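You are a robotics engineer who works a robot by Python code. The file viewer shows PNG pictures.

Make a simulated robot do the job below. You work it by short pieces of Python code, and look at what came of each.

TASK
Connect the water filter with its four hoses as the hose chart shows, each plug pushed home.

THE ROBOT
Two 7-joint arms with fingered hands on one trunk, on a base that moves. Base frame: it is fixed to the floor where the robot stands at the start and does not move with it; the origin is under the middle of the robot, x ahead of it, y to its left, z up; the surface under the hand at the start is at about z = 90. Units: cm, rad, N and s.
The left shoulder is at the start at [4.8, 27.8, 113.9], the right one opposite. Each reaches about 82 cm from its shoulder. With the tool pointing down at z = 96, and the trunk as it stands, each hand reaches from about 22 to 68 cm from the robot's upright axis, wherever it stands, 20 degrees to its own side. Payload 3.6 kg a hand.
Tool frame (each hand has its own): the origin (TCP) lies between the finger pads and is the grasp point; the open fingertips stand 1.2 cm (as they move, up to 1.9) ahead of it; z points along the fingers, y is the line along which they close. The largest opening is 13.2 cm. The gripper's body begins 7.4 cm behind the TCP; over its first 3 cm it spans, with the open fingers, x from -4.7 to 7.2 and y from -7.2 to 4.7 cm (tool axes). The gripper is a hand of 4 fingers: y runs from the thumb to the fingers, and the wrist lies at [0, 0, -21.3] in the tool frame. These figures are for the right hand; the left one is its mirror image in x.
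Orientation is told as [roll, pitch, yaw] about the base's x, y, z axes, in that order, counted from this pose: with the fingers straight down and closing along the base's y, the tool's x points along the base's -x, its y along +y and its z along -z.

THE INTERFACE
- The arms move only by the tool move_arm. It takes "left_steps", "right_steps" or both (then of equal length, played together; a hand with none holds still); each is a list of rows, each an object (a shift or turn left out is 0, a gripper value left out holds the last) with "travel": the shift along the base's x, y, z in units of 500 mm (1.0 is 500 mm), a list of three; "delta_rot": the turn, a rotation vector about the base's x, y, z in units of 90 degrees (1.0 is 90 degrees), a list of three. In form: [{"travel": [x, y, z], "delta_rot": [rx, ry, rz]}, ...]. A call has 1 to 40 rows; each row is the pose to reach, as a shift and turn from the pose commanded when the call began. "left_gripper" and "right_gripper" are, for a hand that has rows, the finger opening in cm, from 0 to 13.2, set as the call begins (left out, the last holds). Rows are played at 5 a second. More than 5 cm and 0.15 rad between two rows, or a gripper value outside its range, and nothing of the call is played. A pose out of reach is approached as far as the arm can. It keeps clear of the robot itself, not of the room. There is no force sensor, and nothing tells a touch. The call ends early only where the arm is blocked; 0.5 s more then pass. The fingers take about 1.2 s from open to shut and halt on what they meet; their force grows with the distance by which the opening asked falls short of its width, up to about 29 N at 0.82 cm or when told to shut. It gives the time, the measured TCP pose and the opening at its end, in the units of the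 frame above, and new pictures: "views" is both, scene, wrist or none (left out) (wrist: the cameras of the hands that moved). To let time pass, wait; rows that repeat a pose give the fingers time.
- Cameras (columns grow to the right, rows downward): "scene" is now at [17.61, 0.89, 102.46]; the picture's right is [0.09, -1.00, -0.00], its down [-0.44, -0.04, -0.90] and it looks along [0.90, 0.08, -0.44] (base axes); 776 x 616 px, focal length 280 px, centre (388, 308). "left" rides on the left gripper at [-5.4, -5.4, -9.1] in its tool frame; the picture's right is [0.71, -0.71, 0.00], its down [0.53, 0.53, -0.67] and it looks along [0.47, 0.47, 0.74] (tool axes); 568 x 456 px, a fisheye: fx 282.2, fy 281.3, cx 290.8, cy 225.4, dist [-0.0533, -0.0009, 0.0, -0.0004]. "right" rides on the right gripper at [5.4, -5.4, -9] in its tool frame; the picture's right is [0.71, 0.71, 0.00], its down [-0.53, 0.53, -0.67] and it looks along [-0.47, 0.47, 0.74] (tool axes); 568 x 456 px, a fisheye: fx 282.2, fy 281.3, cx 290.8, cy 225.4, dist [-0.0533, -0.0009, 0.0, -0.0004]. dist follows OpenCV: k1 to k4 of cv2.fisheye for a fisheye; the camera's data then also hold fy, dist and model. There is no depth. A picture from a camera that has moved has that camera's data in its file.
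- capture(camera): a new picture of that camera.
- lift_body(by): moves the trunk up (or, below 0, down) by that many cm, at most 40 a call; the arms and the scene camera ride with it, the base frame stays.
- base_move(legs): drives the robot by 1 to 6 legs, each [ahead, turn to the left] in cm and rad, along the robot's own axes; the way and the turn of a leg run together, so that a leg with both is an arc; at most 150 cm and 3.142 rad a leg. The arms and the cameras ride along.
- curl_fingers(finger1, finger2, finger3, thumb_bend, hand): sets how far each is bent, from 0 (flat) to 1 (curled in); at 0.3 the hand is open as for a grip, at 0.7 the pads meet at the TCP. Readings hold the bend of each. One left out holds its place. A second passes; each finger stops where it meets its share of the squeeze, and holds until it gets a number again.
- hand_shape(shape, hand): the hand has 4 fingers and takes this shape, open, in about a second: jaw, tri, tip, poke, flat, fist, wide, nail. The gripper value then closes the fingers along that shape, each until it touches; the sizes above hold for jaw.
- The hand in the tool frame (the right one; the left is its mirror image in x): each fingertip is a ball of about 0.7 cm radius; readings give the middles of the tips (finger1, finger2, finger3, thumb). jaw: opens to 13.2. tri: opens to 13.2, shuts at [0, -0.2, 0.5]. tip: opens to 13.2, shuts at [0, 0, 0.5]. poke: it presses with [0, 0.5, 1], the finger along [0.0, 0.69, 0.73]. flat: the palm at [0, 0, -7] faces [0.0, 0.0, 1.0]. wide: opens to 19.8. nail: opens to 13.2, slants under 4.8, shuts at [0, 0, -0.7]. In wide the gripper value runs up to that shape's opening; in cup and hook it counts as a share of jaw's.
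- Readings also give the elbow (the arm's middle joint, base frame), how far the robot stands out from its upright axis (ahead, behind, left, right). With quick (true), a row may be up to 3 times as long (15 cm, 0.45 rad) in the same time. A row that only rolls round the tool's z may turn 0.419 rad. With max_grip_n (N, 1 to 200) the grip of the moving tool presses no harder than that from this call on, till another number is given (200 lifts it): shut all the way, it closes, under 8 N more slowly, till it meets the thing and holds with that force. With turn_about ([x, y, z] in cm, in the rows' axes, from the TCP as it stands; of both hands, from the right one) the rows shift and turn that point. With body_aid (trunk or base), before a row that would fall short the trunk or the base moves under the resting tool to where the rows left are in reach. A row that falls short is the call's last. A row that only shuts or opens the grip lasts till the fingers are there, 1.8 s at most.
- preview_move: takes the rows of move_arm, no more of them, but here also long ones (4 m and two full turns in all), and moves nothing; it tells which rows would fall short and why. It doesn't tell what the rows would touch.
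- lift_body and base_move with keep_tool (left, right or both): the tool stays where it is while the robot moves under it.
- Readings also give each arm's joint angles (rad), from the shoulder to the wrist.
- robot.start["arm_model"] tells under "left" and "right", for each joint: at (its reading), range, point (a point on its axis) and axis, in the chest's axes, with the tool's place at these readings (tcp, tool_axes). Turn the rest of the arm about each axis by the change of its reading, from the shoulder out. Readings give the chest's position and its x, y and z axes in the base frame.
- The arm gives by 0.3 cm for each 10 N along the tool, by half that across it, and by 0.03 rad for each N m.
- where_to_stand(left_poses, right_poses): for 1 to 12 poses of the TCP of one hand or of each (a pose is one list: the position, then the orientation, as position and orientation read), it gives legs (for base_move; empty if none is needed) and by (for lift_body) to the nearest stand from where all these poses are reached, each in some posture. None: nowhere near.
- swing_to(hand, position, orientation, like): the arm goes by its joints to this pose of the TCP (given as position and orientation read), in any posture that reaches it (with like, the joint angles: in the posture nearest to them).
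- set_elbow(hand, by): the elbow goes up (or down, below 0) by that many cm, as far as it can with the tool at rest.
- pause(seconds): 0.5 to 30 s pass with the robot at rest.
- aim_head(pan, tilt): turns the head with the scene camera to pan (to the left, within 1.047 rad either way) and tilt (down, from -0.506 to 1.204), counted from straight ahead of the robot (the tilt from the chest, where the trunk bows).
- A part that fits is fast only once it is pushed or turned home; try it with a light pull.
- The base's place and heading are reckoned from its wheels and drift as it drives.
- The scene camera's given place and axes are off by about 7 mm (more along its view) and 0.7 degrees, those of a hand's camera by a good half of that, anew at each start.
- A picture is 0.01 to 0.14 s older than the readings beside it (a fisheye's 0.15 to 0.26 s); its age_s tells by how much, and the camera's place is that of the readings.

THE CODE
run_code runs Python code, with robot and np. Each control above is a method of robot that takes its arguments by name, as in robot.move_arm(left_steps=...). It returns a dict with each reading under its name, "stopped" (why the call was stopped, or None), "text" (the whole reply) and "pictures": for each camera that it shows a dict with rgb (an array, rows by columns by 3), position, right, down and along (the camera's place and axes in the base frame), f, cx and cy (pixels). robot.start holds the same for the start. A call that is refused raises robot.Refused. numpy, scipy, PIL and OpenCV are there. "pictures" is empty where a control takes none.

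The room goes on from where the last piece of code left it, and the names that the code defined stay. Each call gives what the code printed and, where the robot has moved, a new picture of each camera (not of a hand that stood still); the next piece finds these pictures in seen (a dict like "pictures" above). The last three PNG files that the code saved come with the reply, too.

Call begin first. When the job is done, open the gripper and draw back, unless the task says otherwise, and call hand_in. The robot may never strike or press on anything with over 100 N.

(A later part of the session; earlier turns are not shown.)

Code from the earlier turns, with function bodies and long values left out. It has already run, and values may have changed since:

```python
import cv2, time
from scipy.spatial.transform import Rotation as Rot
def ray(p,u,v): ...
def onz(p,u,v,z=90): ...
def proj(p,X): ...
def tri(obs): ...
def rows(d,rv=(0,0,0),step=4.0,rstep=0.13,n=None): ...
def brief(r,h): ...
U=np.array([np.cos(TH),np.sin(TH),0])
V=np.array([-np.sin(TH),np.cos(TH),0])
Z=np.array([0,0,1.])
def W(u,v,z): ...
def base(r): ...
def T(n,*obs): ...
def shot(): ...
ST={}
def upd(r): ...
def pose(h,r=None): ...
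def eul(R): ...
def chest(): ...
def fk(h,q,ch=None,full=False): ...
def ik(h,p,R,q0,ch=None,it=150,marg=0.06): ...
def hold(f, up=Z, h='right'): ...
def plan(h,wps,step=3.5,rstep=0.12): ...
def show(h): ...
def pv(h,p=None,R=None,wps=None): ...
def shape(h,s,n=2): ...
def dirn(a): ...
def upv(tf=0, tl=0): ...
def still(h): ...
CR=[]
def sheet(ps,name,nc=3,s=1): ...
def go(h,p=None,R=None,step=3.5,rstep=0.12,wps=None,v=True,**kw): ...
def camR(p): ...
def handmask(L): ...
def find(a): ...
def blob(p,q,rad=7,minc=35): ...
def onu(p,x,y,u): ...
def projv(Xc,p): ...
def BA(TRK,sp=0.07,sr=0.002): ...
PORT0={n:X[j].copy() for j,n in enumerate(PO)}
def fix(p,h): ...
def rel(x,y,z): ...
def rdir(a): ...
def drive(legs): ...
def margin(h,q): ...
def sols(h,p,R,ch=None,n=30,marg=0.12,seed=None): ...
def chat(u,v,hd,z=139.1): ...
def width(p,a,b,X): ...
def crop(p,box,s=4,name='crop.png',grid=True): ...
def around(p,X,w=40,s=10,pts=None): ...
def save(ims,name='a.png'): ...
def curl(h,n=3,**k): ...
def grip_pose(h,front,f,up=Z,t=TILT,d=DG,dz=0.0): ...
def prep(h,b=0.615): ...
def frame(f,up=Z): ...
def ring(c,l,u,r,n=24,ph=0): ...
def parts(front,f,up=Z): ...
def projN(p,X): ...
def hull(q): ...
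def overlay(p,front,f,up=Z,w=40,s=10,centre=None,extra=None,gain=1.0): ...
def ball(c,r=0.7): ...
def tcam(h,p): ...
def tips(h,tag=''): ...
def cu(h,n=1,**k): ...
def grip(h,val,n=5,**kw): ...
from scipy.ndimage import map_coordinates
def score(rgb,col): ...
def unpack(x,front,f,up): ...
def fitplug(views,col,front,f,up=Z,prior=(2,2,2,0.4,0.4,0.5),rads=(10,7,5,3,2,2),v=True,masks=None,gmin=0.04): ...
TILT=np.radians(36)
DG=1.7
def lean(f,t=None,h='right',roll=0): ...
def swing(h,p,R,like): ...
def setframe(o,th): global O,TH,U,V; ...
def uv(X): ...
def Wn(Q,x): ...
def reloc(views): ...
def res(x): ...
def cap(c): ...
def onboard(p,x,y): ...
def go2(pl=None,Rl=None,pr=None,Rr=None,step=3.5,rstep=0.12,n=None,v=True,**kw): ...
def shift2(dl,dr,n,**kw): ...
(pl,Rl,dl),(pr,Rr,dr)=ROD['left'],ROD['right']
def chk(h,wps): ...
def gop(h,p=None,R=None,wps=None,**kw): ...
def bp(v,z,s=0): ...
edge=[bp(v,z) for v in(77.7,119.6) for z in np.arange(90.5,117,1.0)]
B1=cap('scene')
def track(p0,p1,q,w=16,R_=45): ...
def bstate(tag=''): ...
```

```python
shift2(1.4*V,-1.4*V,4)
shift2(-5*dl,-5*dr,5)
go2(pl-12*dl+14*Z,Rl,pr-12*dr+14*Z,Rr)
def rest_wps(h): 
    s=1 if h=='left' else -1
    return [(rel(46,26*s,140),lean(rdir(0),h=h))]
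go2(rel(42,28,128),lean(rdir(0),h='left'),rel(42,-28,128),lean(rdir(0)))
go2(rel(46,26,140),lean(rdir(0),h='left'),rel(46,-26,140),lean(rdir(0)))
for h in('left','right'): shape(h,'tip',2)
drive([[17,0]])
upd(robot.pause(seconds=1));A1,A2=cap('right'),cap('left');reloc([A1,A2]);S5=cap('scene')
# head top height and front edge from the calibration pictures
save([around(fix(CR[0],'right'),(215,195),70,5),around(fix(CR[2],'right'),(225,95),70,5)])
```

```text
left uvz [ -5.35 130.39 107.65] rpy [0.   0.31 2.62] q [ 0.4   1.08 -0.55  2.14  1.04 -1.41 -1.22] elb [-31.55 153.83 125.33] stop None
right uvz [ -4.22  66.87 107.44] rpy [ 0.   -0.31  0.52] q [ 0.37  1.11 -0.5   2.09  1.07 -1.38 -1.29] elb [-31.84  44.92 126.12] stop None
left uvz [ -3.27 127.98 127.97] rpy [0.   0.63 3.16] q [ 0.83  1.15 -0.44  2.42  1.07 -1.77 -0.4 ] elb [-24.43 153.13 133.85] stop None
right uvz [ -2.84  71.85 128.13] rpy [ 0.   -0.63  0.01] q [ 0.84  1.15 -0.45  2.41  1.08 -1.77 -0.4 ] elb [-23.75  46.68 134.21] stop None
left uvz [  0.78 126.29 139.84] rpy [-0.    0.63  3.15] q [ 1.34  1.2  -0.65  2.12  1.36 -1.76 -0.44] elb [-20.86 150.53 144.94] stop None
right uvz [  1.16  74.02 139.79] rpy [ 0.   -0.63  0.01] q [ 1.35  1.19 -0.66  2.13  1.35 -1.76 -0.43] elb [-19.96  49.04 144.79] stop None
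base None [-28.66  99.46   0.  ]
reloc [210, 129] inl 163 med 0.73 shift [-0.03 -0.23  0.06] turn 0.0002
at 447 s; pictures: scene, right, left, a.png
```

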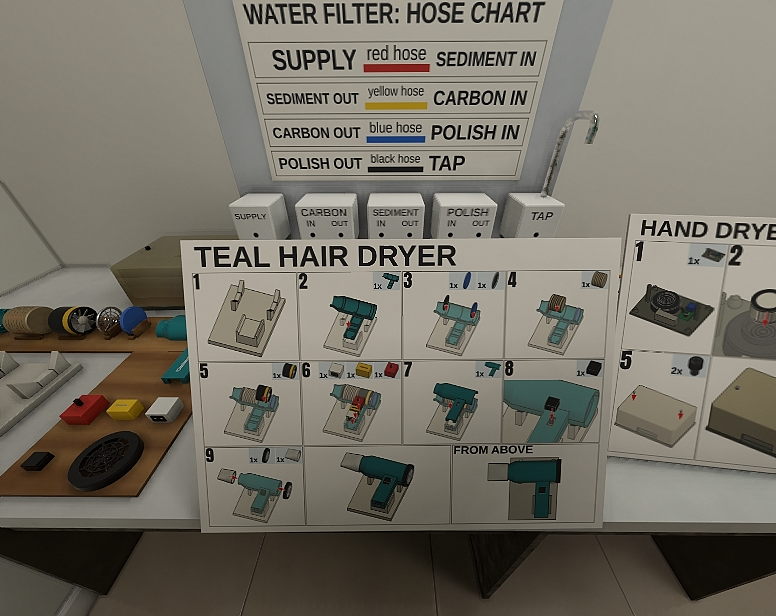

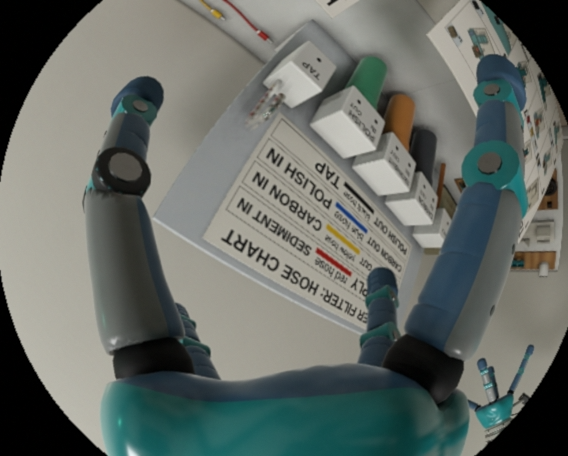

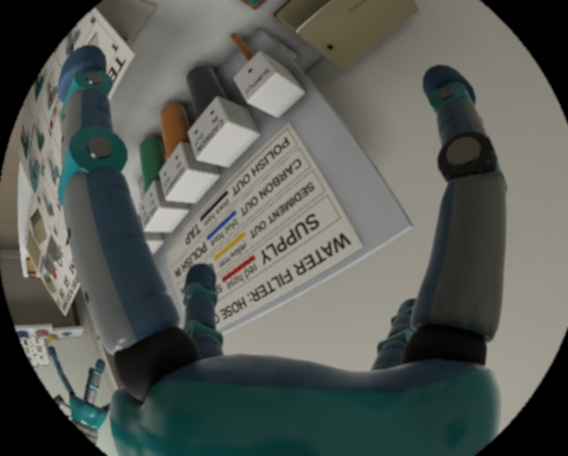

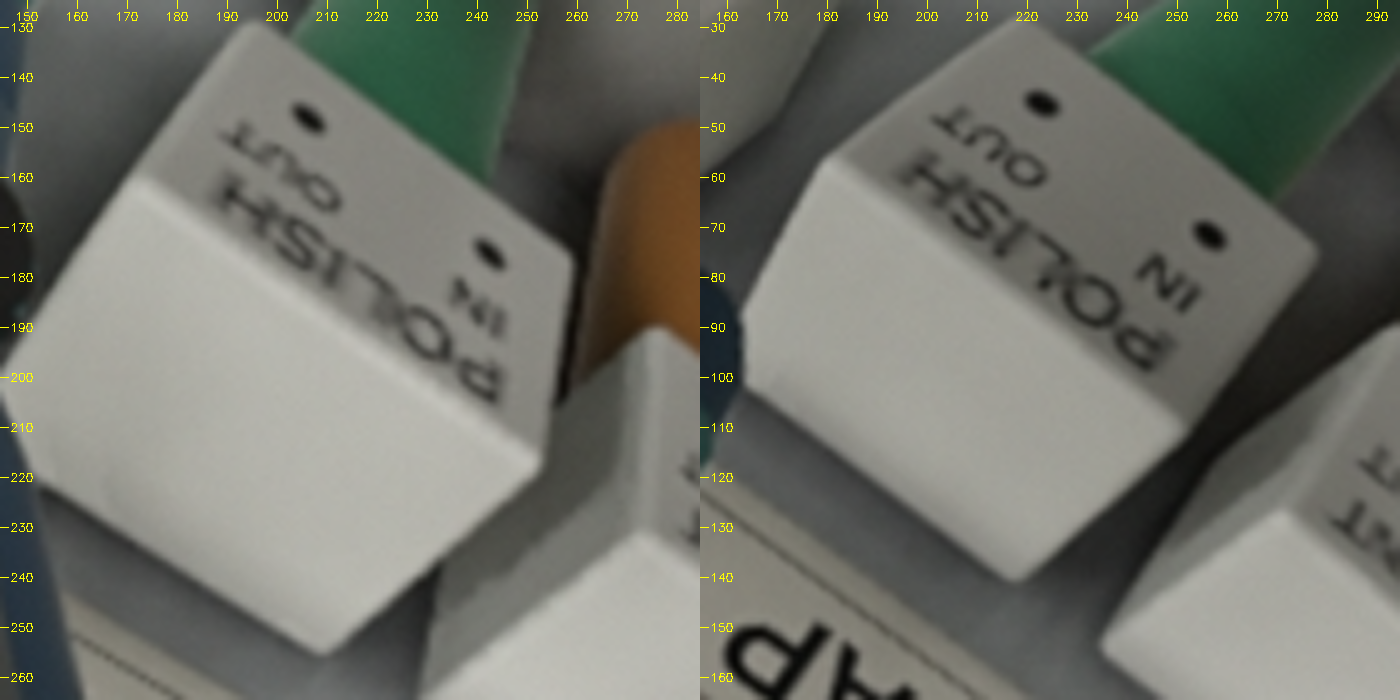

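```python
c0_,c2_=fix(CR[0],'right'),fix(CR[2],'right')
for n,o in dict(FR=((c0_,171,160),(c2_,180.5,56)),FL=((c0_,252.5,218),(c2_,252,111)),BL=((c0_,209,256),(c2_,217.5,141.5)),botL=((c0_,259.5,177),(c2_,278.5,75))).items():
    X_,e=tri(o);d_=X_-PORT0['polIN'];print(n,np.array([d_@U,d_@V,d_[2]]),e)
T('TL',(S5,180,238.5),(A2,134,54));T('TR',(S5,622,237.5),(A1,428,35))
T('spout tip',(S5,591,143),(A1,281,96));T('riser foot',(S5,546,195),(A1,281,81))
p_,R_=grip_pose('right',W(34,101.4,110),U,t=TILT,d=DG)
grip('right',1.0,8)
gop('right',wps=[(p_-3*U+16*Z,R_),(p_-3*U+3*Z,R_),(p_-2.0*U,R_)],step=2.5)
gop('left',W(22,122,126),lean(dirn(-0.7),0.3,'left'))
upd(robot.pause(seconds=1));D1=[cap(c) for c in('left','scene','right')];tips('right')
save([around(D1[0],W(30,101,113),110,4),around(D1[1],W(30,101,113),110,4)])
```

```text
FR [ 0.56 -6.74  4.23] [0.09, 0.09]
FL [0.31 2.22 4.41] [0.05, 0.05]
BL [7.46 2.2  4.63] [0.05, 0.05]
botL [ 0.02  2.1  -2.03] [0.07, 0.07]
TL [ 15.32 119.76 116.62] [0.02, 0.02]
TR [ 15.79  77.94 116.56] [0.08, 0.08]
spout tip [ 31.38  74.45 123.12] [0.13, 0.13]
riser foot [ 37.76  74.69 115.27] [0.04, 0.04]
grip 1.0 bend [0.06, 0.67, 0.07, 0.67] f2 [0.03 1.06 0.48] th [ 0.05 -1.09  0.48] dist 2.15 f1 [ 9.58  0.   -0.91] f3 [-9.4   0.03 -0.82] open 0.9
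right uvz [ 29.96 101.26 110.21] rpy [ 0.   -0.63 -0.  ] q [ 1.28  0.21 -1.26  1.22  0.67 -1.31 -0.22] elb [  5.12  75.29 130.91] stop None
left uvz [ 22.09 122.02 125.82] rpy [0.   0.3  2.44] q [ 1.19  0.98 -0.81  1.77  1.46 -1.58 -1.31] elb [ -0.77 147.19 138.1 ] stop None
 bend [0.06, 0.67, 0.07, 0.67] f2 [0.03 1.06 0.48] th [ 0.05 -1.09  0.48] dist 2.15 f1 [ 9.58  0.   -0.91] f3 [-9.4   0.03 -0.82] open 0.9
at 458 s; pictures: scene, right, left, a.png
```

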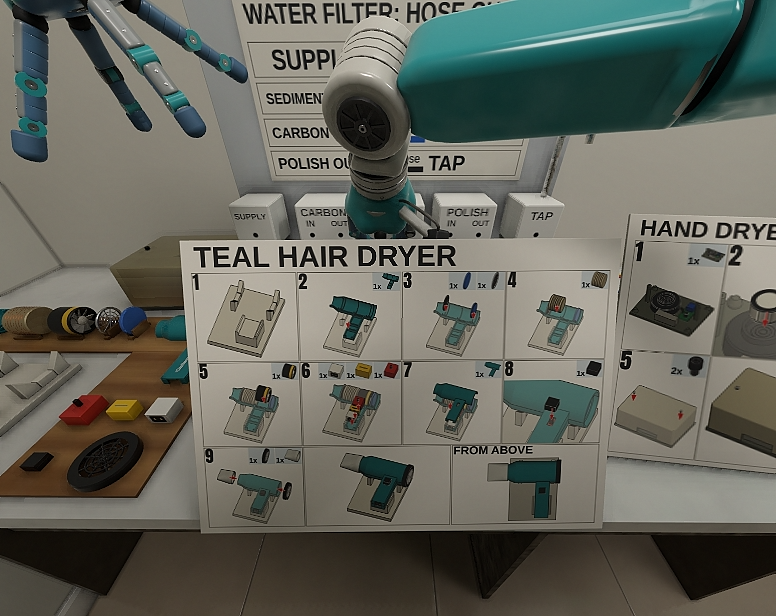

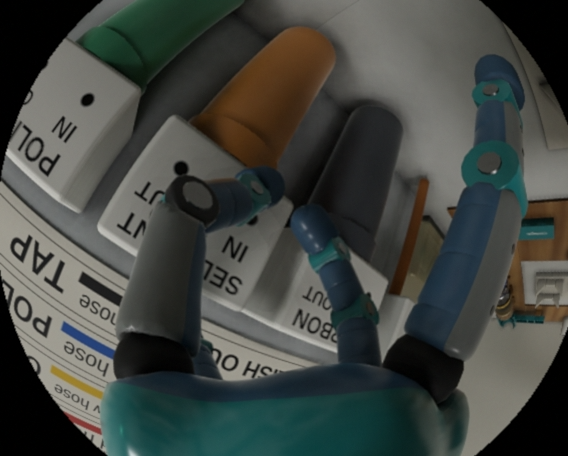

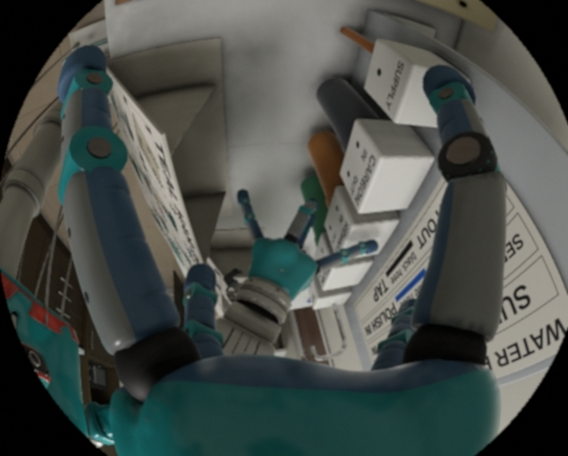

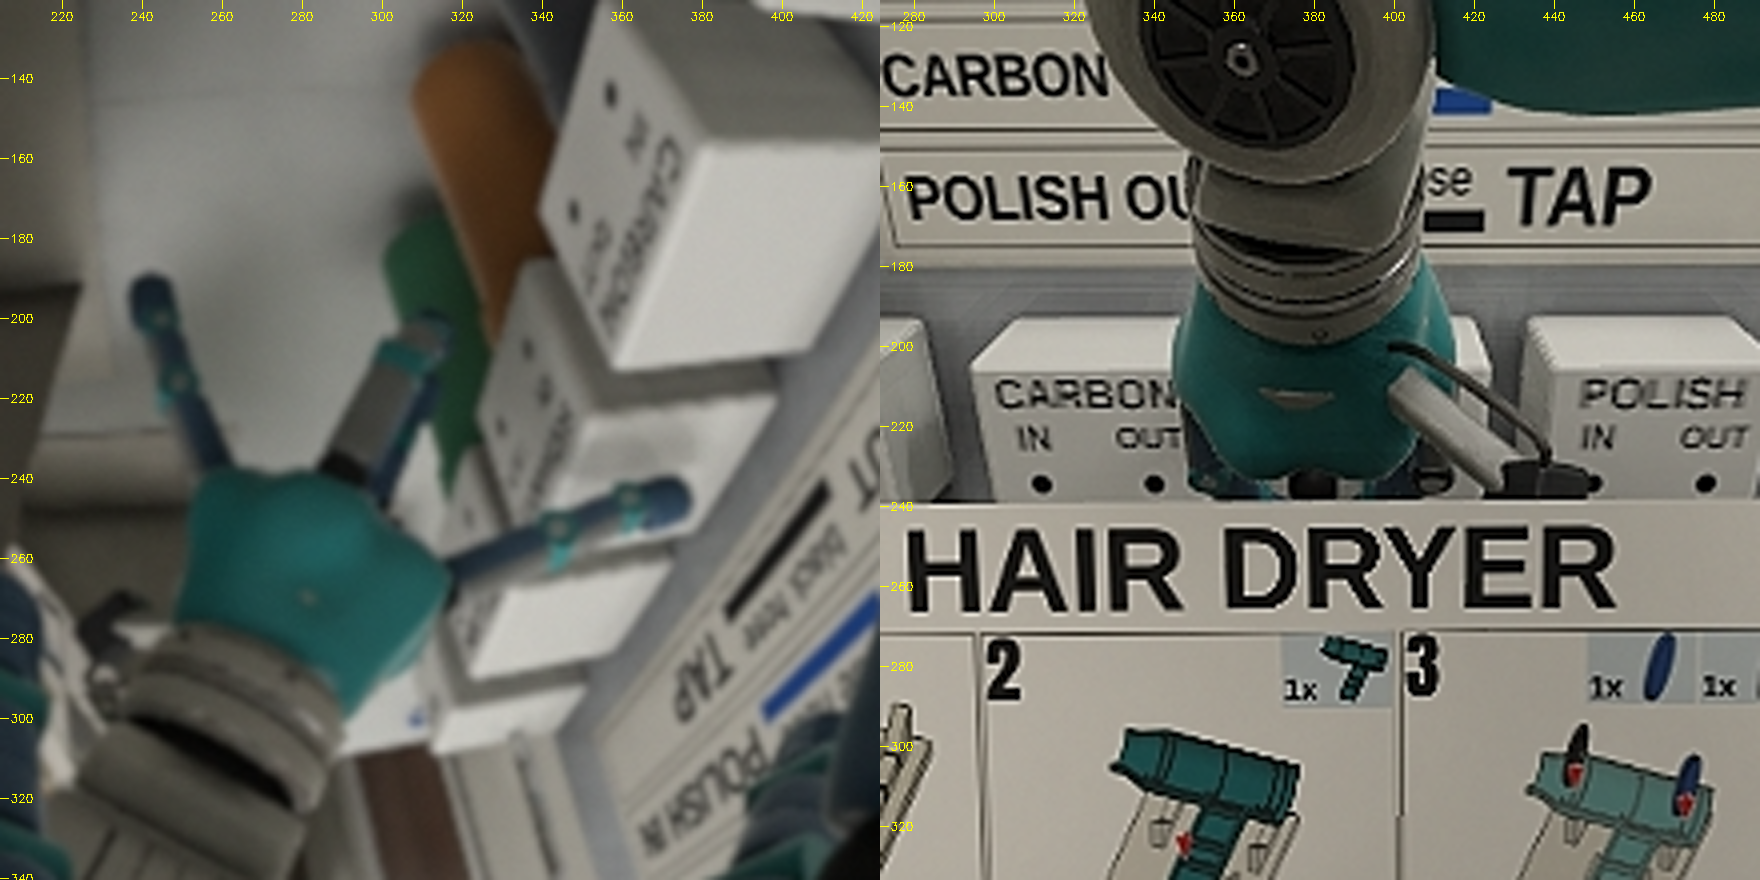

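```python
TILT=np.radians(35)
gop('right',wps=[(p_-3*U+3*Z,R_),(p_-3*U+16*Z,R_)],step=2.5)
def rest():
    go2(rel(46,26,140),lean(rdir(0),h='left'),rel(46,-26,140),lean(rdir(0)))
rest()
def to_pick(vt):
    u,v,h=base(ST)
    if u>-32: drive([[-(u+32.5),0]])
    drive([[0,1.75-base(ST)[2]]]);u,v,h=base(ST)
    L=float(np.clip((-22.5-u)/np.sin((h-1.57)/2),15,v-vt-2))
    drive([[-L,1.565-h]]);u,v,h=base(ST)
    if abs(v-vt)>2: drive([[vt-v,1.565-h]])
to_pick(10)
```

```text
right uvz [ 28.93 101.62 126.37] rpy [-0.   -0.63 -0.  ] q [ 1.53  0.31 -1.1   1.36  0.89 -1.56 -0.28] elb [  6.64  74.58 139.6 ] stop None
left uvz [ 17.03 125.87 140.19] rpy [-0.01  0.61  3.14] q [ 1.38  1.2  -0.68  2.13  1.39 -1.76 -0.42] elb [ -4.09 150.52 145.72] stop None
right uvz [ 17.42  73.7  140.04] rpy [ 0.01 -0.62  0.  ] q [ 1.38  1.23 -0.7   2.13  1.4  -1.73 -0.42] elb [ -3.99  48.72 145.92] stop None
base None [-32.3   99.89   0.01]
base None [-25.76 100.97   1.69]
base None [-22.58  45.98   1.57]
base None [-22.2    9.94   1.58]
at 477 s; pictures: scene, right, left
```

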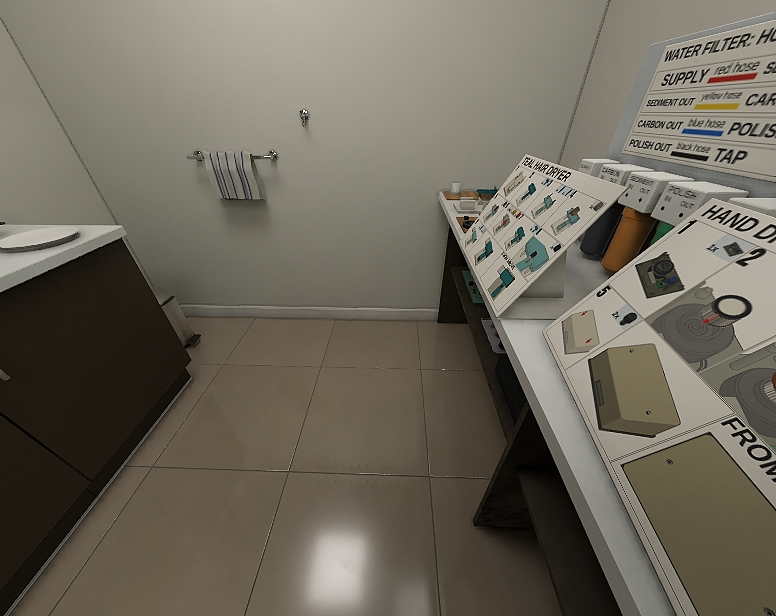

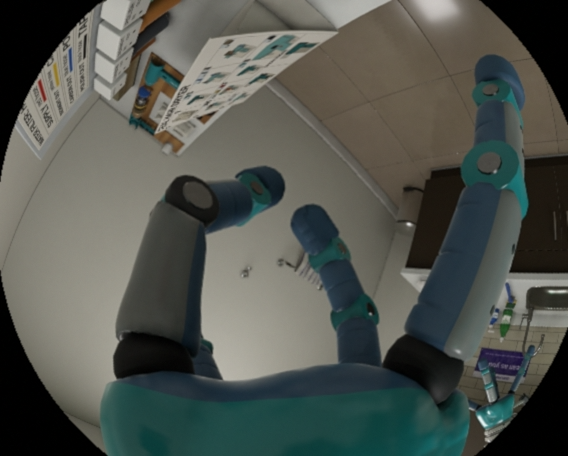

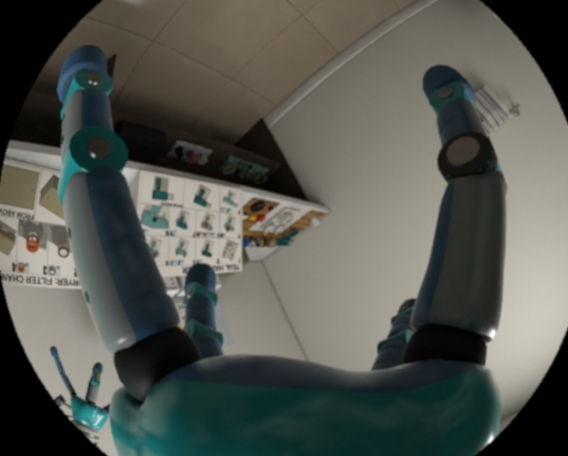

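```python
OUT=[(W(28,55,134),hold(dirn(1.0))),(W(47,38,124),hold(dirn(0.0))),(W(51,26,106),hold(dirn(-1.57)))]
gop('right',wps=OUT[:2]);gop('right',wps=OUT[2:])
shape('right','tip',1);grip('right',2.8,8)
V1=still('right')
```

```text
right uvz [ 47.14  37.93 124.15] rpy [ 0. -0.  0.] q [ 0.65  2.05 -1.04  1.47  2.06 -1.29 -0.37] elb [ 34.54  12.66 151.65] stop None
right uvz [ 50.88  26.08 105.88] rpy [-0.    0.   -1.57] q [ 0.33  1.96 -1.43  1.47  2.39 -0.68  0.79] elb [ 35.92  13.02 148.33] stop None
grip 2.8 bend [0.08, 0.62, 0.09, 0.61] f2 [0.04 2.08 0.5 ] th [ 0.05 -2.1   0.5 ] dist 4.18 f1 [ 9.21  0.02 -0.63] f3 [-9.13 -0.03 -0.57] open 2.88
at 490 s; pictures: scene, right
```

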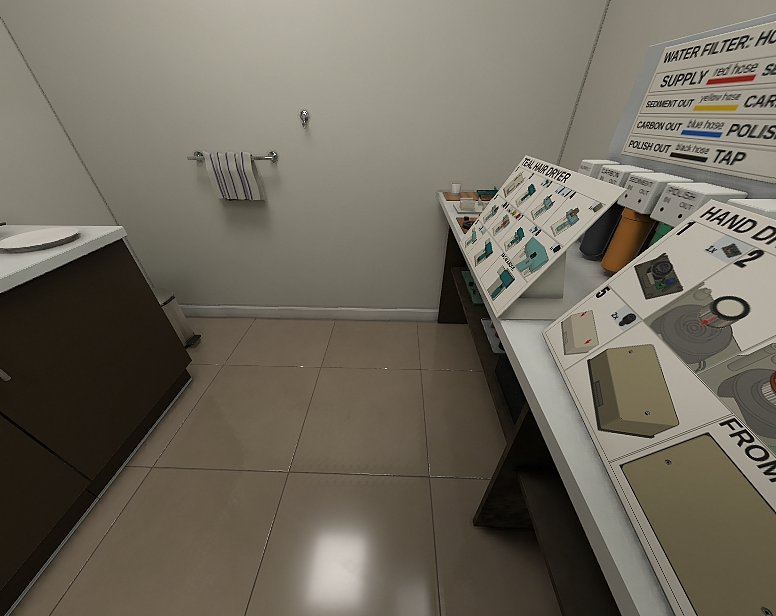

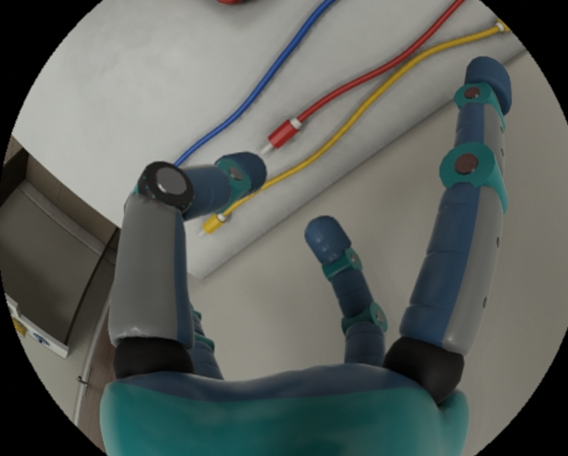

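```python
def table_fit(views,col,a,b):
    b=np.array(b)*[1,1,0];b/=np.linalg.norm(b);a=np.array(a);a[2]=90.72
    a,b,c=fitplug(views,col,a,b,Rot.from_rotvec(b*0.2).apply(Z),prior=(2,2,0.002,0.002,0.4,0.5),rads=(6,5,3,2,2));b=b*[1,1,0];b/=np.linalg.norm(b);print('plug',uv(a),'dir',np.arctan2(b@V,b@U).round(3));return a,b,c
def pick_near(col,V1,pf,pr_):
    a=onz(V1,*pf,90.72);b=a-onz(V1,*pr_,90.72);a,b,c=table_fit([V1],col,a,b)
    p,R=grip_pose('right',a,b,t=0,d=1.4,dz=0.08)
    gop('right',wps=[(p+7*Z+1.5*b,R),(p+3.5*Z+1.5*b,R)],step=2.5);upd(robot.pause(seconds=0.6));V2=still('right')
    a,b,c=table_fit([V2],col,a,b)
    save([overlay(H,a,b,c,centre=a-1.3*b,s=7) for H in(V1,V2)]);return a,b,c
def pick_down(a,b,c,t=0,d=1.4):
    p,R=grip_pose('right',a,b,t=t,d=d,dz=0.08)
    gop('right',wps=[(p+2.5*Z,R),(p+0.9*Z,R)],step=1.2);upd(robot.pause(seconds=1))
    go('right',p,R,step=0.4);print('aim',uv(p));G=[still('right')]
    grip('right',0.5,10,max_grip_n=5);G.append(cap('right'))
    go('right',p+1.5*Z,R,step=0.5);grip('right',0.5,6,max_grip_n=18);G.append(still('right'))
    save([overlay(g,a,b,c,w=60,s=4,gain=1.4) for g in G],'b.png');return p,R
a,b,c=pick_near('red',V1,(273,142),(293,126))
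p,R=pick_down(a,b,c)
```

```text
fit n [45] med 0.06 dx [-0.06  0.02 -0.    0.    0.04 -0.06]
plug [52.6  22.45 90.73] dir -1.588
right uvz [52.64 22.13 94.73] rpy [ 0.    0.   -1.59] q [ 0.19  1.67 -1.47  1.2   2.58 -0.55  0.59] elb [ 37.23  14.22 139.77] stop None
fit n [87] med 0.08 dx [ 0.01  0.02 -0.   -0.    0.   -0.03]
plug [52.61 22.47 90.72] dir -1.588
right uvz [52.54 23.95 92.25] rpy [ 0.    0.   -1.59] q [ 0.26  1.57 -1.53  1.09  2.57 -0.56  0.59] elb [ 36.81  15.71 136.4 ] stop None
right uvz [52.62 23.96 91.24] rpy [ 0.   -0.   -1.58] q [ 0.21  1.55 -1.46  1.07  2.54 -0.57  0.61] elb [ 36.81  15.31 135.7 ] stop None
aim [52.63 23.87 91.3 ]
grip 0.5 bend [0.15, 0.67, 0.23, 0.65] f2 [0.06 1.29 0.36] th [-0.04 -1.37  0.37] dist 2.66 f1 [ 8.62 -0.01 -0.11] f3 [-8.02  0.04  0.24] open 1.8
right uvz [52.68 23.87 92.89] rpy [ 0.   -0.   -1.59] q [ 0.22  1.6  -1.46  1.11  2.53 -0.58  0.62] elb [ 37.    15.09 136.85] stop None
grip 0.5 bend [0.21, 0.68, 0.27, 0.65] f2 [-0.03  1.23  0.33] th [-0.01 -1.2   0.28] dist 2.43 f1 [8.2  0.06 0.2 ] f3 [-7.57 -0.01  0.34] open 1.73
at 502 s; pictures: scene, right, a.png, b.png
```

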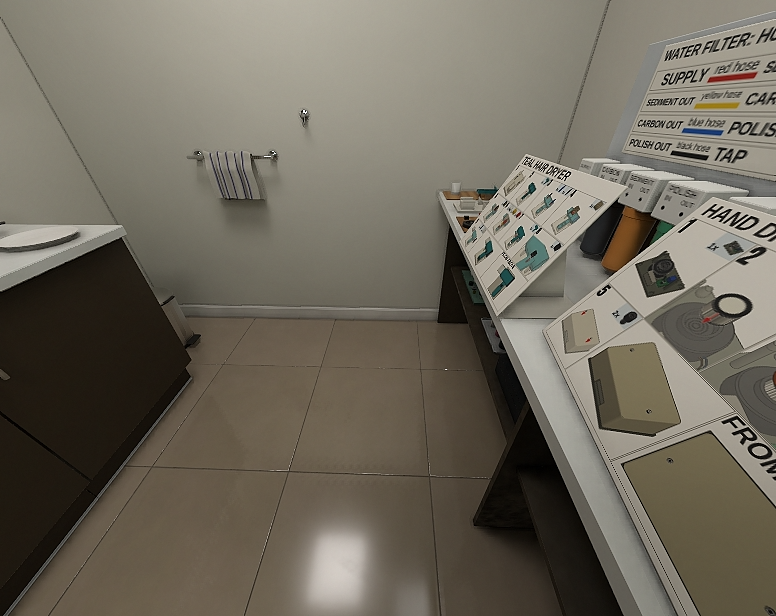

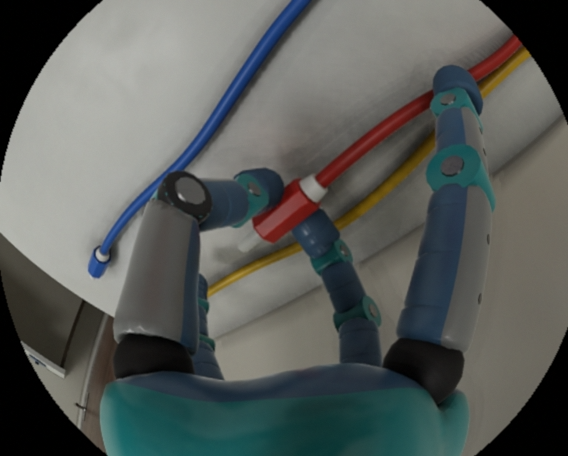

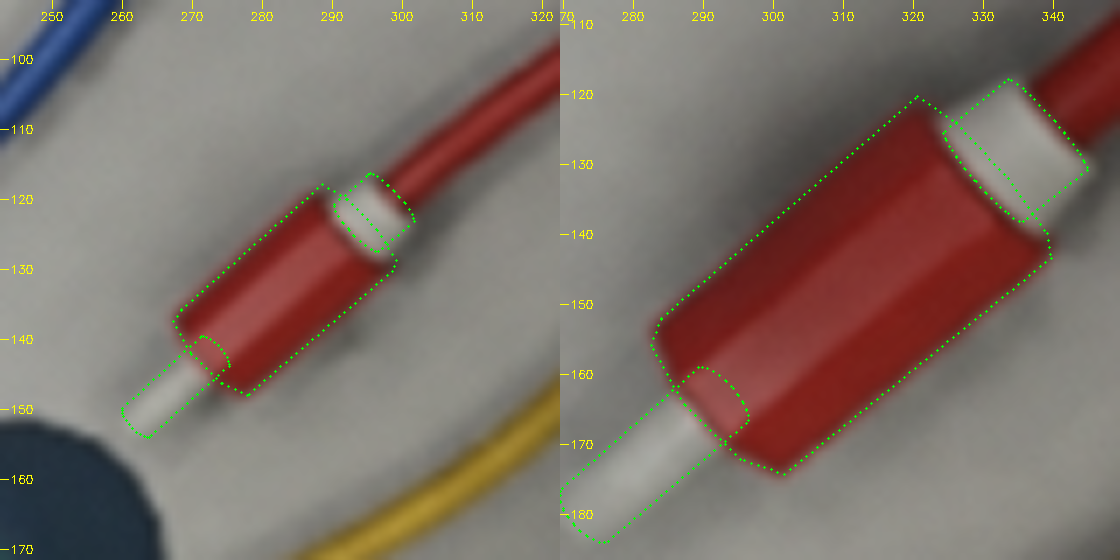

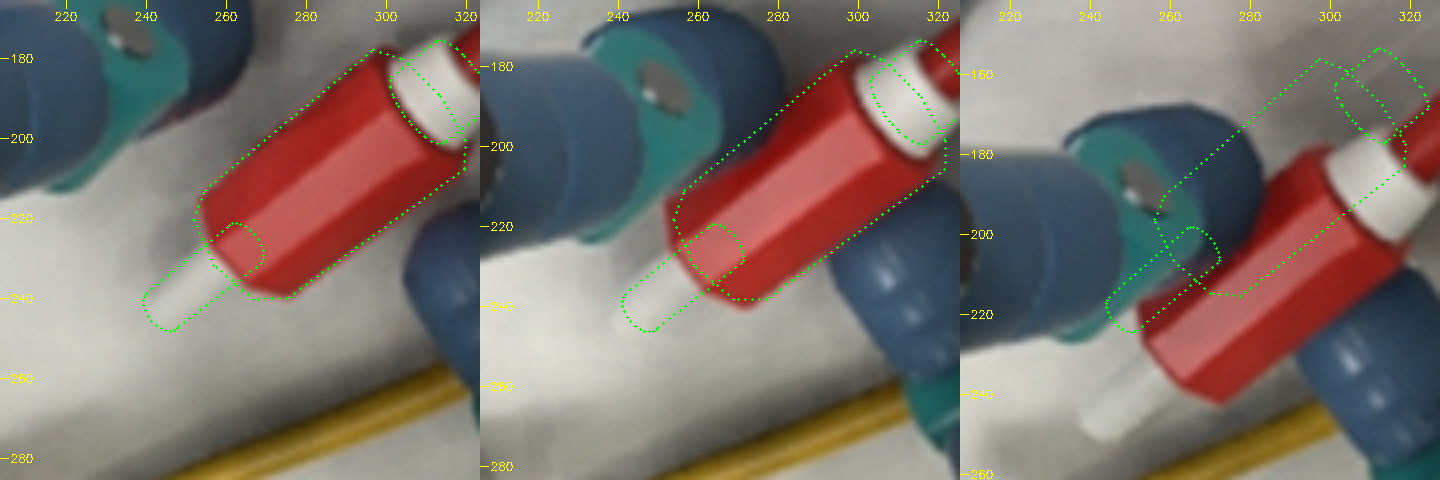

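```python
cu('right',1,finger3=0.0,finger1=0.0)
UP=[(W(52,28,108),hold(dirn(-1.57))),(W(50,38,124),lean(dirn(-0.6),0.1)),(W(48,44,142),lean(dirn(0.3),0.6))]
gop('right',wps=UP,step=2.5);tips('right')
upd(robot.aim_head(pan=-0.8,tilt=0.2))
gop('right',W(42,50,166),lean(dirn(0.7),1.2),step=2.5);tips('right')
upd(robot.pause(seconds=2))
```

```text
{'finger3': 0.0, 'finger1': 0.0} bend [0.06, 0.68, 0.07, 0.65] f2 [-0.03  1.23  0.33] th [-0.01 -1.2   0.28] dist 2.43 f1 [ 9.63  0.01 -1.04] f3 [-9.41  0.01 -0.69] open 8.29
right uvz [ 48.08  43.96 142.05] rpy [-0.01 -0.6   0.31] q [ 0.78  2.05 -0.58  1.61  1.44 -1.58 -0.36] elb [ 34.2   12.5  152.65] stop None
 bend [0.03, 0.68, 0.04, 0.65] f2 [-0.03  1.23  0.33] th [-0.01 -1.2   0.28] dist 2.43 f1 [ 9.79 -0.01 -1.08] f3 [-9.6   0.02 -0.89] open 8.46
right uvz [ 41.85  50.19 165.86] rpy [ 0.   -1.2   0.69] q [ 1.35  1.66 -0.34  1.61  0.77 -1.8  -0.88] elb [ 34.32  21.72 150.67] stop None
 bend [0.03, 0.68, 0.03, 0.65] f2 [-0.03  1.23  0.33] th [-0.01 -1.2   0.28] dist 2.43 f1 [ 9.79 -0.01 -1.08] f3 [-9.69  0.03 -0.95] open 8.46
at 515 s; pictures: scene, right
```

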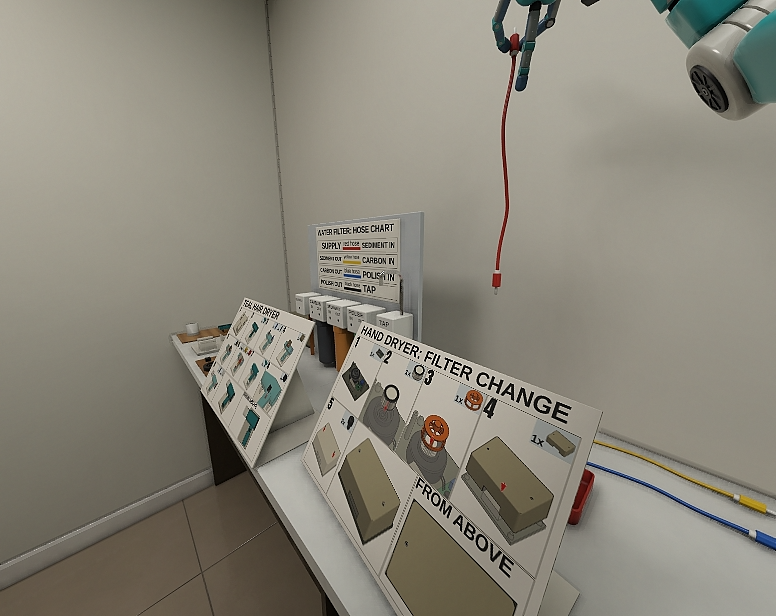

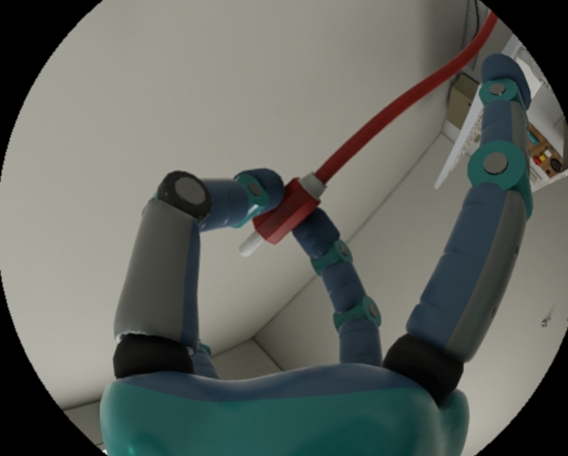

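```python
gop('right',wps=[(W(25,58,167),lean(dirn(1.3),1.2)),(rel(48,-20,166),lean(rdir(0.4),1.3))],step=2.5)
upd(robot.aim_head(pan=0,tilt=0.1))
def track_ik(h,q,wps,p0,R0_):
    worst=9;pa,Ra=p0,R0_;emax=0
    for p,R in wps:
        rv=Rot.from_matrix(R@Ra.T).as_rotvec();n=max(2,int(np.linalg.norm(p-pa)/3),int(np.linalg.norm(rv)/0.1))
        for i in range(1,n+1):
            q,e=ik(h,pa+(p-pa)*i/n,Rot.from_rotvec(rv*i/n).as_matrix()@Ra,q,it=30);worst=min(worst,margin(h,q));emax=max(emax,e)
        pa,Ra=p,R
    return q,worst,emax
for z in(105,118):
  for az in(0.8,1.2,1.57,2.0,2.5,3.0,-2.6):
    p_,R_=grip_pose('left',rel(45,0,z),-Z,rdir(az),t=TILT,d=DG)
    S=sols('left',p_,R_,None,14,seed=[1.0,0.7,-1.2,1.6,1.2,-1.0,0])
    S=[q for q in S if q[5]<0]
    if S: q=max(S,key=lambda q:margin('left',q));print(z,az,q,round(margin('left',q),2))
```

```text
right uvz [ -2.45  58.11 166.13] rpy [ 0.01 -1.3   1.97] q [ 1.56  1.02 -0.29  1.89  1.16 -1.55 -0.9 ] elb [ 23.47  37.91 149.13] stop None
105 0.8 [ 1.23  0.18 -1.36  0.5   2.38 -1.55 -0.41] 0.46
105 1.2 [ 0.93  0.44 -0.99  1.16  1.97 -1.17  0.15] 0.84
105 1.57 [ 0.88  0.62 -1.12  1.52  1.8  -0.71  0.62] 0.99
105 2.0 [ 0.52  0.48 -0.79  1.8   0.89 -0.82  1.37] 0.71
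105 2.5 [ 0.28  0.19 -0.71  1.94  0.1  -1.07  1.85] 0.57
105 3.0 [ 0.35  0.05 -0.91  1.85 -0.43 -1.38  2.46] 0.46
105 -2.6 [ 1.7  -0.13 -2.02  1.38  1.09 -1.57 -2.13] 0.27
118 0.8 [ 1.35  0.42 -1.21  0.93  2.37 -1.53 -0.08] 0.47
118 1.2 [ 1.08  0.57 -0.92  1.4   2.03 -1.22  0.43] 0.79
118 1.57 [ 0.87  0.59 -0.73  1.73  1.58 -1.07  0.96] 0.79
118 2.0 [ 0.52  0.17 -0.36  2.    0.8  -1.44  1.31] 0.51
118 2.5 [ 0.46  0.06 -0.55  2.15  0.18 -1.51  1.79] 0.36
118 3.0 [ 2.16  0.25 -2.1   2.07  0.75 -1.17 -2.18] 0.45
118 -2.6 [ 2.37 -0.14 -2.18  1.59  1.66 -1.18 -2.16] 0.26
at 521 s; pictures: scene, right
```

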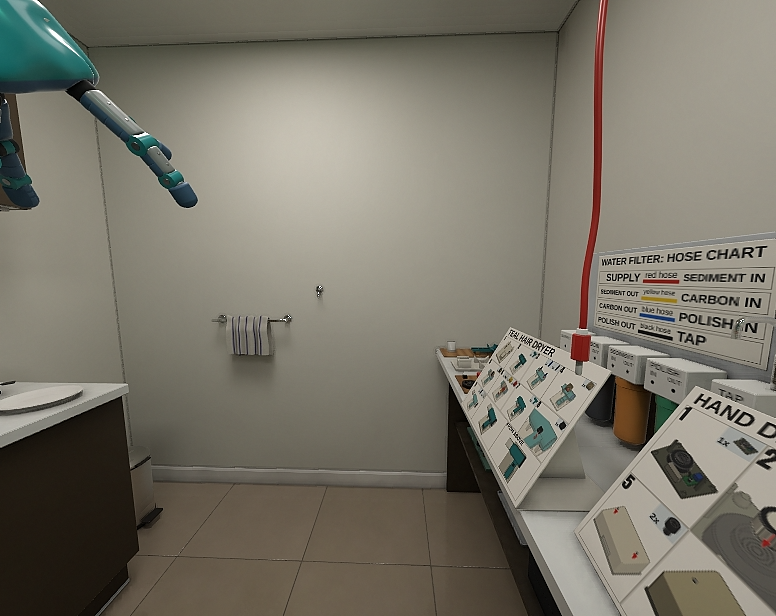

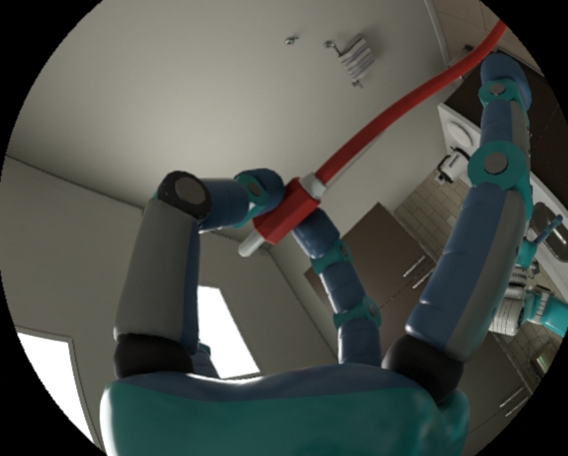

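```python
HOLDP=dict(right=(rel(43,-2,158),lean(rdir(0.8),1.3)))
gop('right',*HOLDP['right'],step=2)
p_,R_=grip_pose('left',rel(43,12,115),-Z,rdir(1.57),t=TILT,d=DG)
gop('left',wps=[(rel(45,20,122),lean(rdir(0),0.3,'left')),(p_,R_)])
shape('left','tip',1);grip('left',5.0,8)
upd(robot.aim_head(pan=0,tilt=0.35))
def colblob(p,col,q,w=60):
    sc=score(p['rgb'],col);x,y=int(q[0]),int(q[1]);m=(sc>0.25).astype(np.uint8);mm=np.zeros_like(m);mm[max(0,y-w):y+w,max(0,x-w):x+w]=1
    d=cv2.distanceTransform(m*mm,cv2.DIST_L2,5);k=d>0.8*d.max();yy,xx=np.nonzero(k);return np.array([xx.mean(),yy.mean()]),d.max()
for i in range(12):
    upd(robot.pause(seconds=0.5));s_=cap('scene');print(ST['clock'],colblob(s_,'red',proj(s_,rel(43,-2,117)),70))
```

```text
right uvz [-20.57  52.75 157.9 ] rpy [-0.02 -1.3   2.4 ] q [ 1.51  0.72 -0.45  2.09  1.07 -1.37 -0.77] elb [ 16.2   43.01 145.16] stop None
left uvz [-34.84  53.09 116.88] rpy [ 0.   -0.96  0.01] q [ 0.62  0.82 -0.56  1.83  1.74 -1.15  0.72] elb [-70.37  30.87 123.21] stop None
grip 5.0 bend [0.11, 0.55, 0.09, 0.55] f2 [0.07 3.   0.54] th [-0.04 -3.18  0.4 ] dist 6.18 f1 [-9.03  0.01 -0.42] f3 [ 9.21  0.03 -0.53] open 5.07
536.3 (array([410.5, 348.5]), np.float32(9.0))
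536.8 (array([410.5, 348.5]), np.float32(9.0))
537.3 (array([410.5, 348.5]), np.float32(9.0))
537.8 (array([410.5, 348.5]), np.float32(9.0))
538.3 (array([410.5, 348.5]), np.float32(9.0))
538.8 (array([410.5, 348.5]), np.float32(9.0))
539.4 (array([410.5, 348.5]), np.float32(9.0))
539.9 (array([410.5, 348.5]), np.float32(9.0))
540.4 (array([410.5, 348.5]), np.float32(9.0))
540.9 (array([410.5, 348.5]), np.float32(9.0))
541.4 (array([410.5, 348.5]), np.float32(9.0))
541.9 (array([410.5, 348.5]), np.float32(9.0))
at 542 s; pictures: scene, right, left
```

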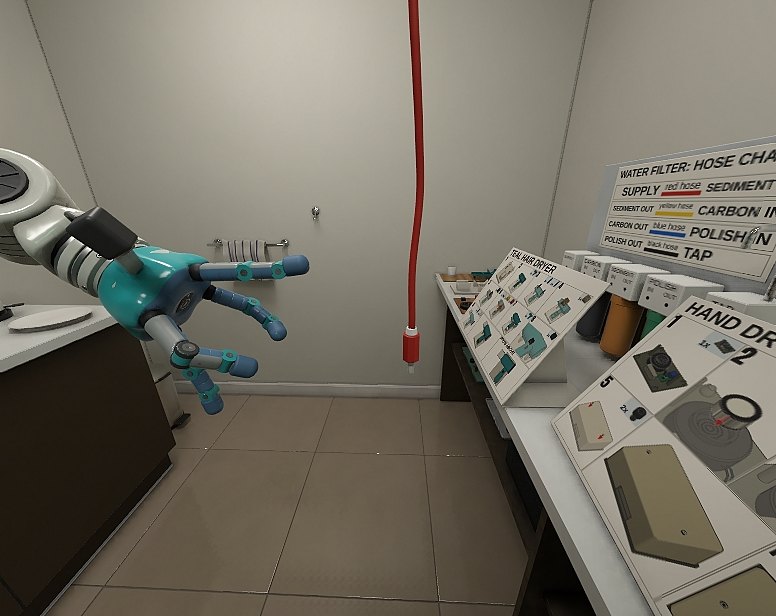

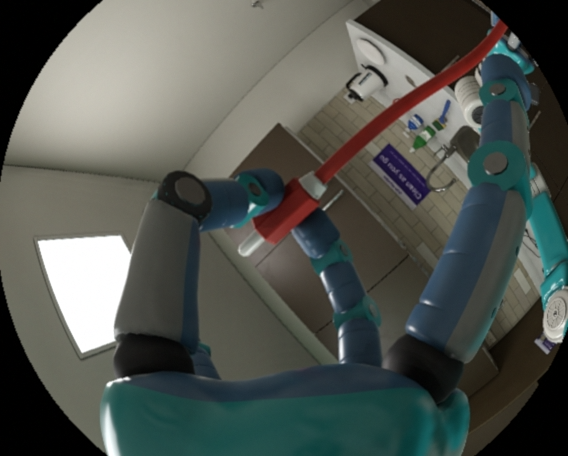

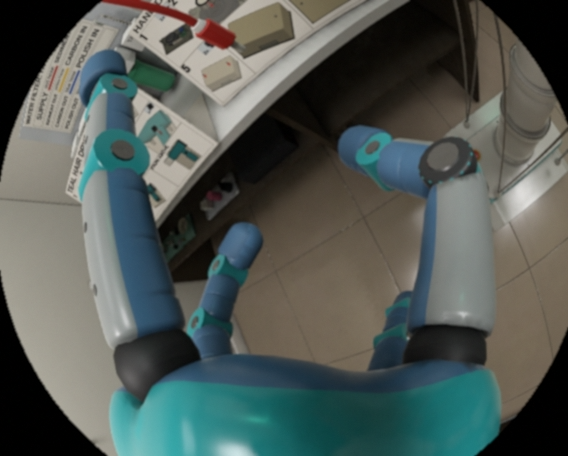

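```python
def hose_pt(views,col,X0,f,rad=3.0):
    f,l,u=frame(f,rdir(0));g=np.arange(-rad,rad+.01,0.06);A,B=np.meshgrid(g,g);Xs=X0+A.reshape(-1,1)*l+B.reshape(-1,1)*u;tot=np.ones(len(Xs))
    for p in views:
        sc=cv2.GaussianBlur(np.clip(score(p['rgb'],col)+(1.0 if col=='black' else 0),0,None),(0,0),2.0);q=projN(p,Xs);tot*=map_coordinates(sc,[q[:,1],q[:,0]],order=1)
    return Xs[tot.argmax()]
def air_pose(h,a,b,up,hp,clear=1.5,t=None,d=None):
    # hand frame: pinch on the barrel, finger 1 beside the hose point hp (hose on the finger 2 side)
    d=DG if d is None else d;t=TILT if t is None else t
    up=up-b*(up@b);up/=np.linalg.norm(up);c=a-d*b
    p,R=grip_pose(h,a,b,up,t=t,d=d);y=R[:,1];L=-(hp-c)@b;off=(hp-c)@y
    ang=np.clip((clear-off)/L,-0.05,0.26);f2=np.cos(ang)*b+np.sin(ang)*y
    p,R=grip_pose(h,c+d*f2,f2,up,t=t,d=d);print('hose offset %.2f at %.1f, yaw %.3f'%(off,L,ang));return p,R,up
S6,L6=cap('scene'),cap('left')
X_,e=tri([(S6,410.5,348.5),(L6,216,35)]);print(uv(X_),e)
a,b,c=fitplug([S6,L6],'red',X_-1.3*Z,-Z,rdir(1.57));print(uv(a),b,c)
hp=hose_pt([S6,L6],'red',a-10.5*b,b);print(hp-(a-10.5*b))
p_,R_,up=air_pose('left',a,b,rdir(1.57),hp)
gop('left',p_+6.5*up,R_,step=2)
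upd(robot.pause(seconds=1));S7,L7=cap('scene'),cap('left')
save([overlay(H,a,b,c,centre=a-1.3*b,s=5) for H in(S6,L6,S7,L7)])
```

```text
[-20.34  52.33 116.95] [0.06, 0.06]
fit n [47 56] med 0.26 dx [-0.03 -0.02  0.23  0.01  0.01  0.01]
[-20.35  52.29 115.88] [ 0.   -0.01 -1.  ] [-0.95  0.31 -0.01]
[ 0.54  0.71 -0.01]
hose offset 0.84 at 8.8, yaw 0.075
left uvz [-27.46  52.24 117.99] rpy [ 0.11 -0.96 -0.08] q [ 0.72  0.71 -0.68  1.9   1.56 -1.04  0.91] elb [-67.04  34.04 122.8 ] stop None
at 544 s; pictures: scene, left, a.png
```

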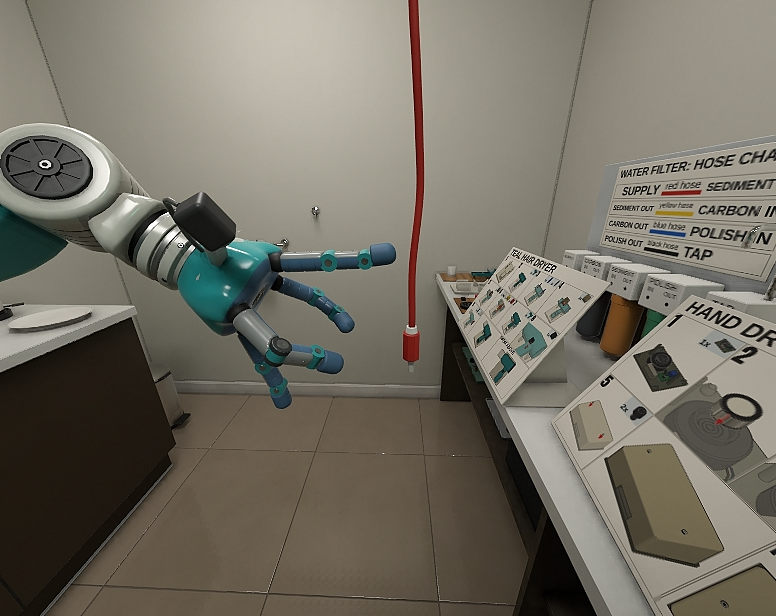

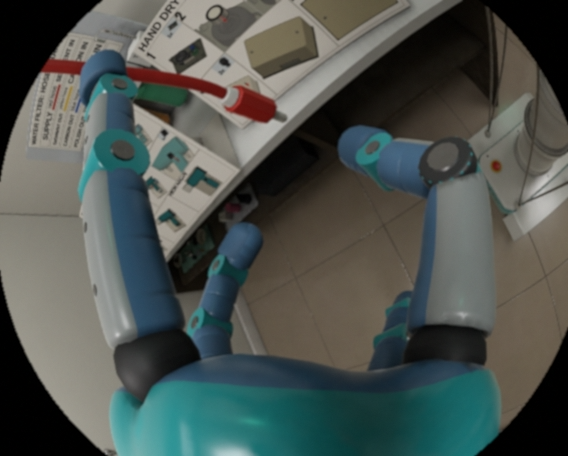

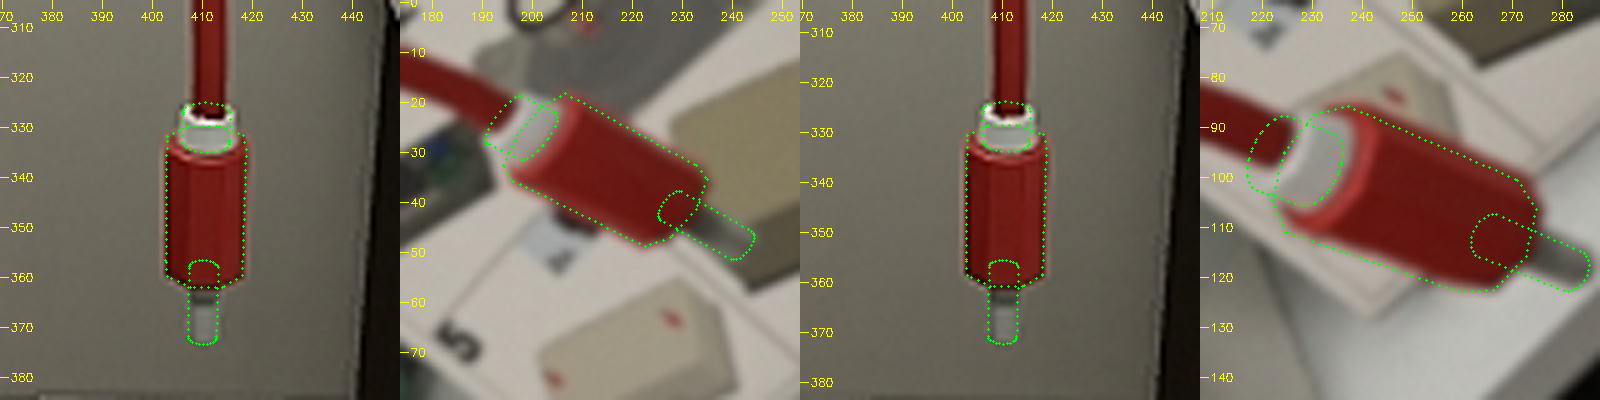

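```python
def in_tool(h,a,b,pose_=None):
    t,R=pose(h) if pose_ is None else pose_;aT=R.T@(a-t);bT=R.T@b
    s=(np.array([0,0,0.5])-aT)@bT;c=aT+s*bT
    print(h,'front',aT,'d %.2f'%(-s),'axis at pinch',c,'tilt %.1f yaw %.1f'%(np.degrees(np.arctan2(bT[2],abs(bT[0]))),np.degrees(np.arcsin(bT[1]))));return aT,bT
a,b,c=fitplug([S7,L7],'red',a,b,c,rads=(4,3,2,2))
hp=hose_pt([S7,L7],'red',a-10.5*b,b)
p_,R_,up=air_pose('left',a,b,rdir(1.57),hp)
grip('left',3.2,5)
gop('left',p_+1.5*up,R_,step=1.2);upd(robot.pause(seconds=0.8))
go('left',p_-0.1*up,R_,step=0.6);upd(robot.pause(seconds=1))
S8,L8=cap('scene'),cap('left')
a2,b2,c2=fitplug([L8],'red',a,b,c,rads=(4,3,2,2));in_tool('left',a2,b2);in_tool('left',a,b)
save([overlay(H,a2,b2,c2,centre=a-1.3*b,s=7,w=50) for H in(S8,L8)])
```

```text
fit n [47 74] med 0.20 dx [-0.04 -0.09  0.03 -0.01  0.01 -0.07]
hose offset -0.72 at 8.8, yaw 0.252
grip 3.2 bend [0.06, 0.61, 0.09, 0.6] f2 [0.03 2.19 0.48] th [ 0.02 -2.19  0.53] dist 4.38 f1 [-9.51 -0.01 -0.89] f3 [ 9.26  0.02 -0.54] open 3.25
left uvz [-22.2   52.13 117.76] rpy [ 0.39 -0.92 -0.31] q [ 0.75  0.61 -0.77  1.94  1.29 -0.96  0.99] elb [-63.98  35.52 122.  ] stop None
left uvz [-20.68  51.98 118.06] rpy [ 0.39 -0.92 -0.3 ] q [ 0.78  0.57 -0.78  1.93  1.25 -0.96  1.03] elb [-62.67  35.88 121.54] stop None
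fit n [86] med 0.17 dx [-0.65 -0.17  0.72  0.01 -0.01 -0.42]
left front [ 1.26 -0.43  0.56] d 1.14 axis at pinch [ 0.36 -0.16 -0.08] tilt 35.1 yaw -13.9
left front [ 1.57 -0.26  1.47] d 1.85 axis at pinch [0.1  0.2  0.44] tilt 34.8 yaw -14.4
at 550 s; pictures: scene, left, a.png
```

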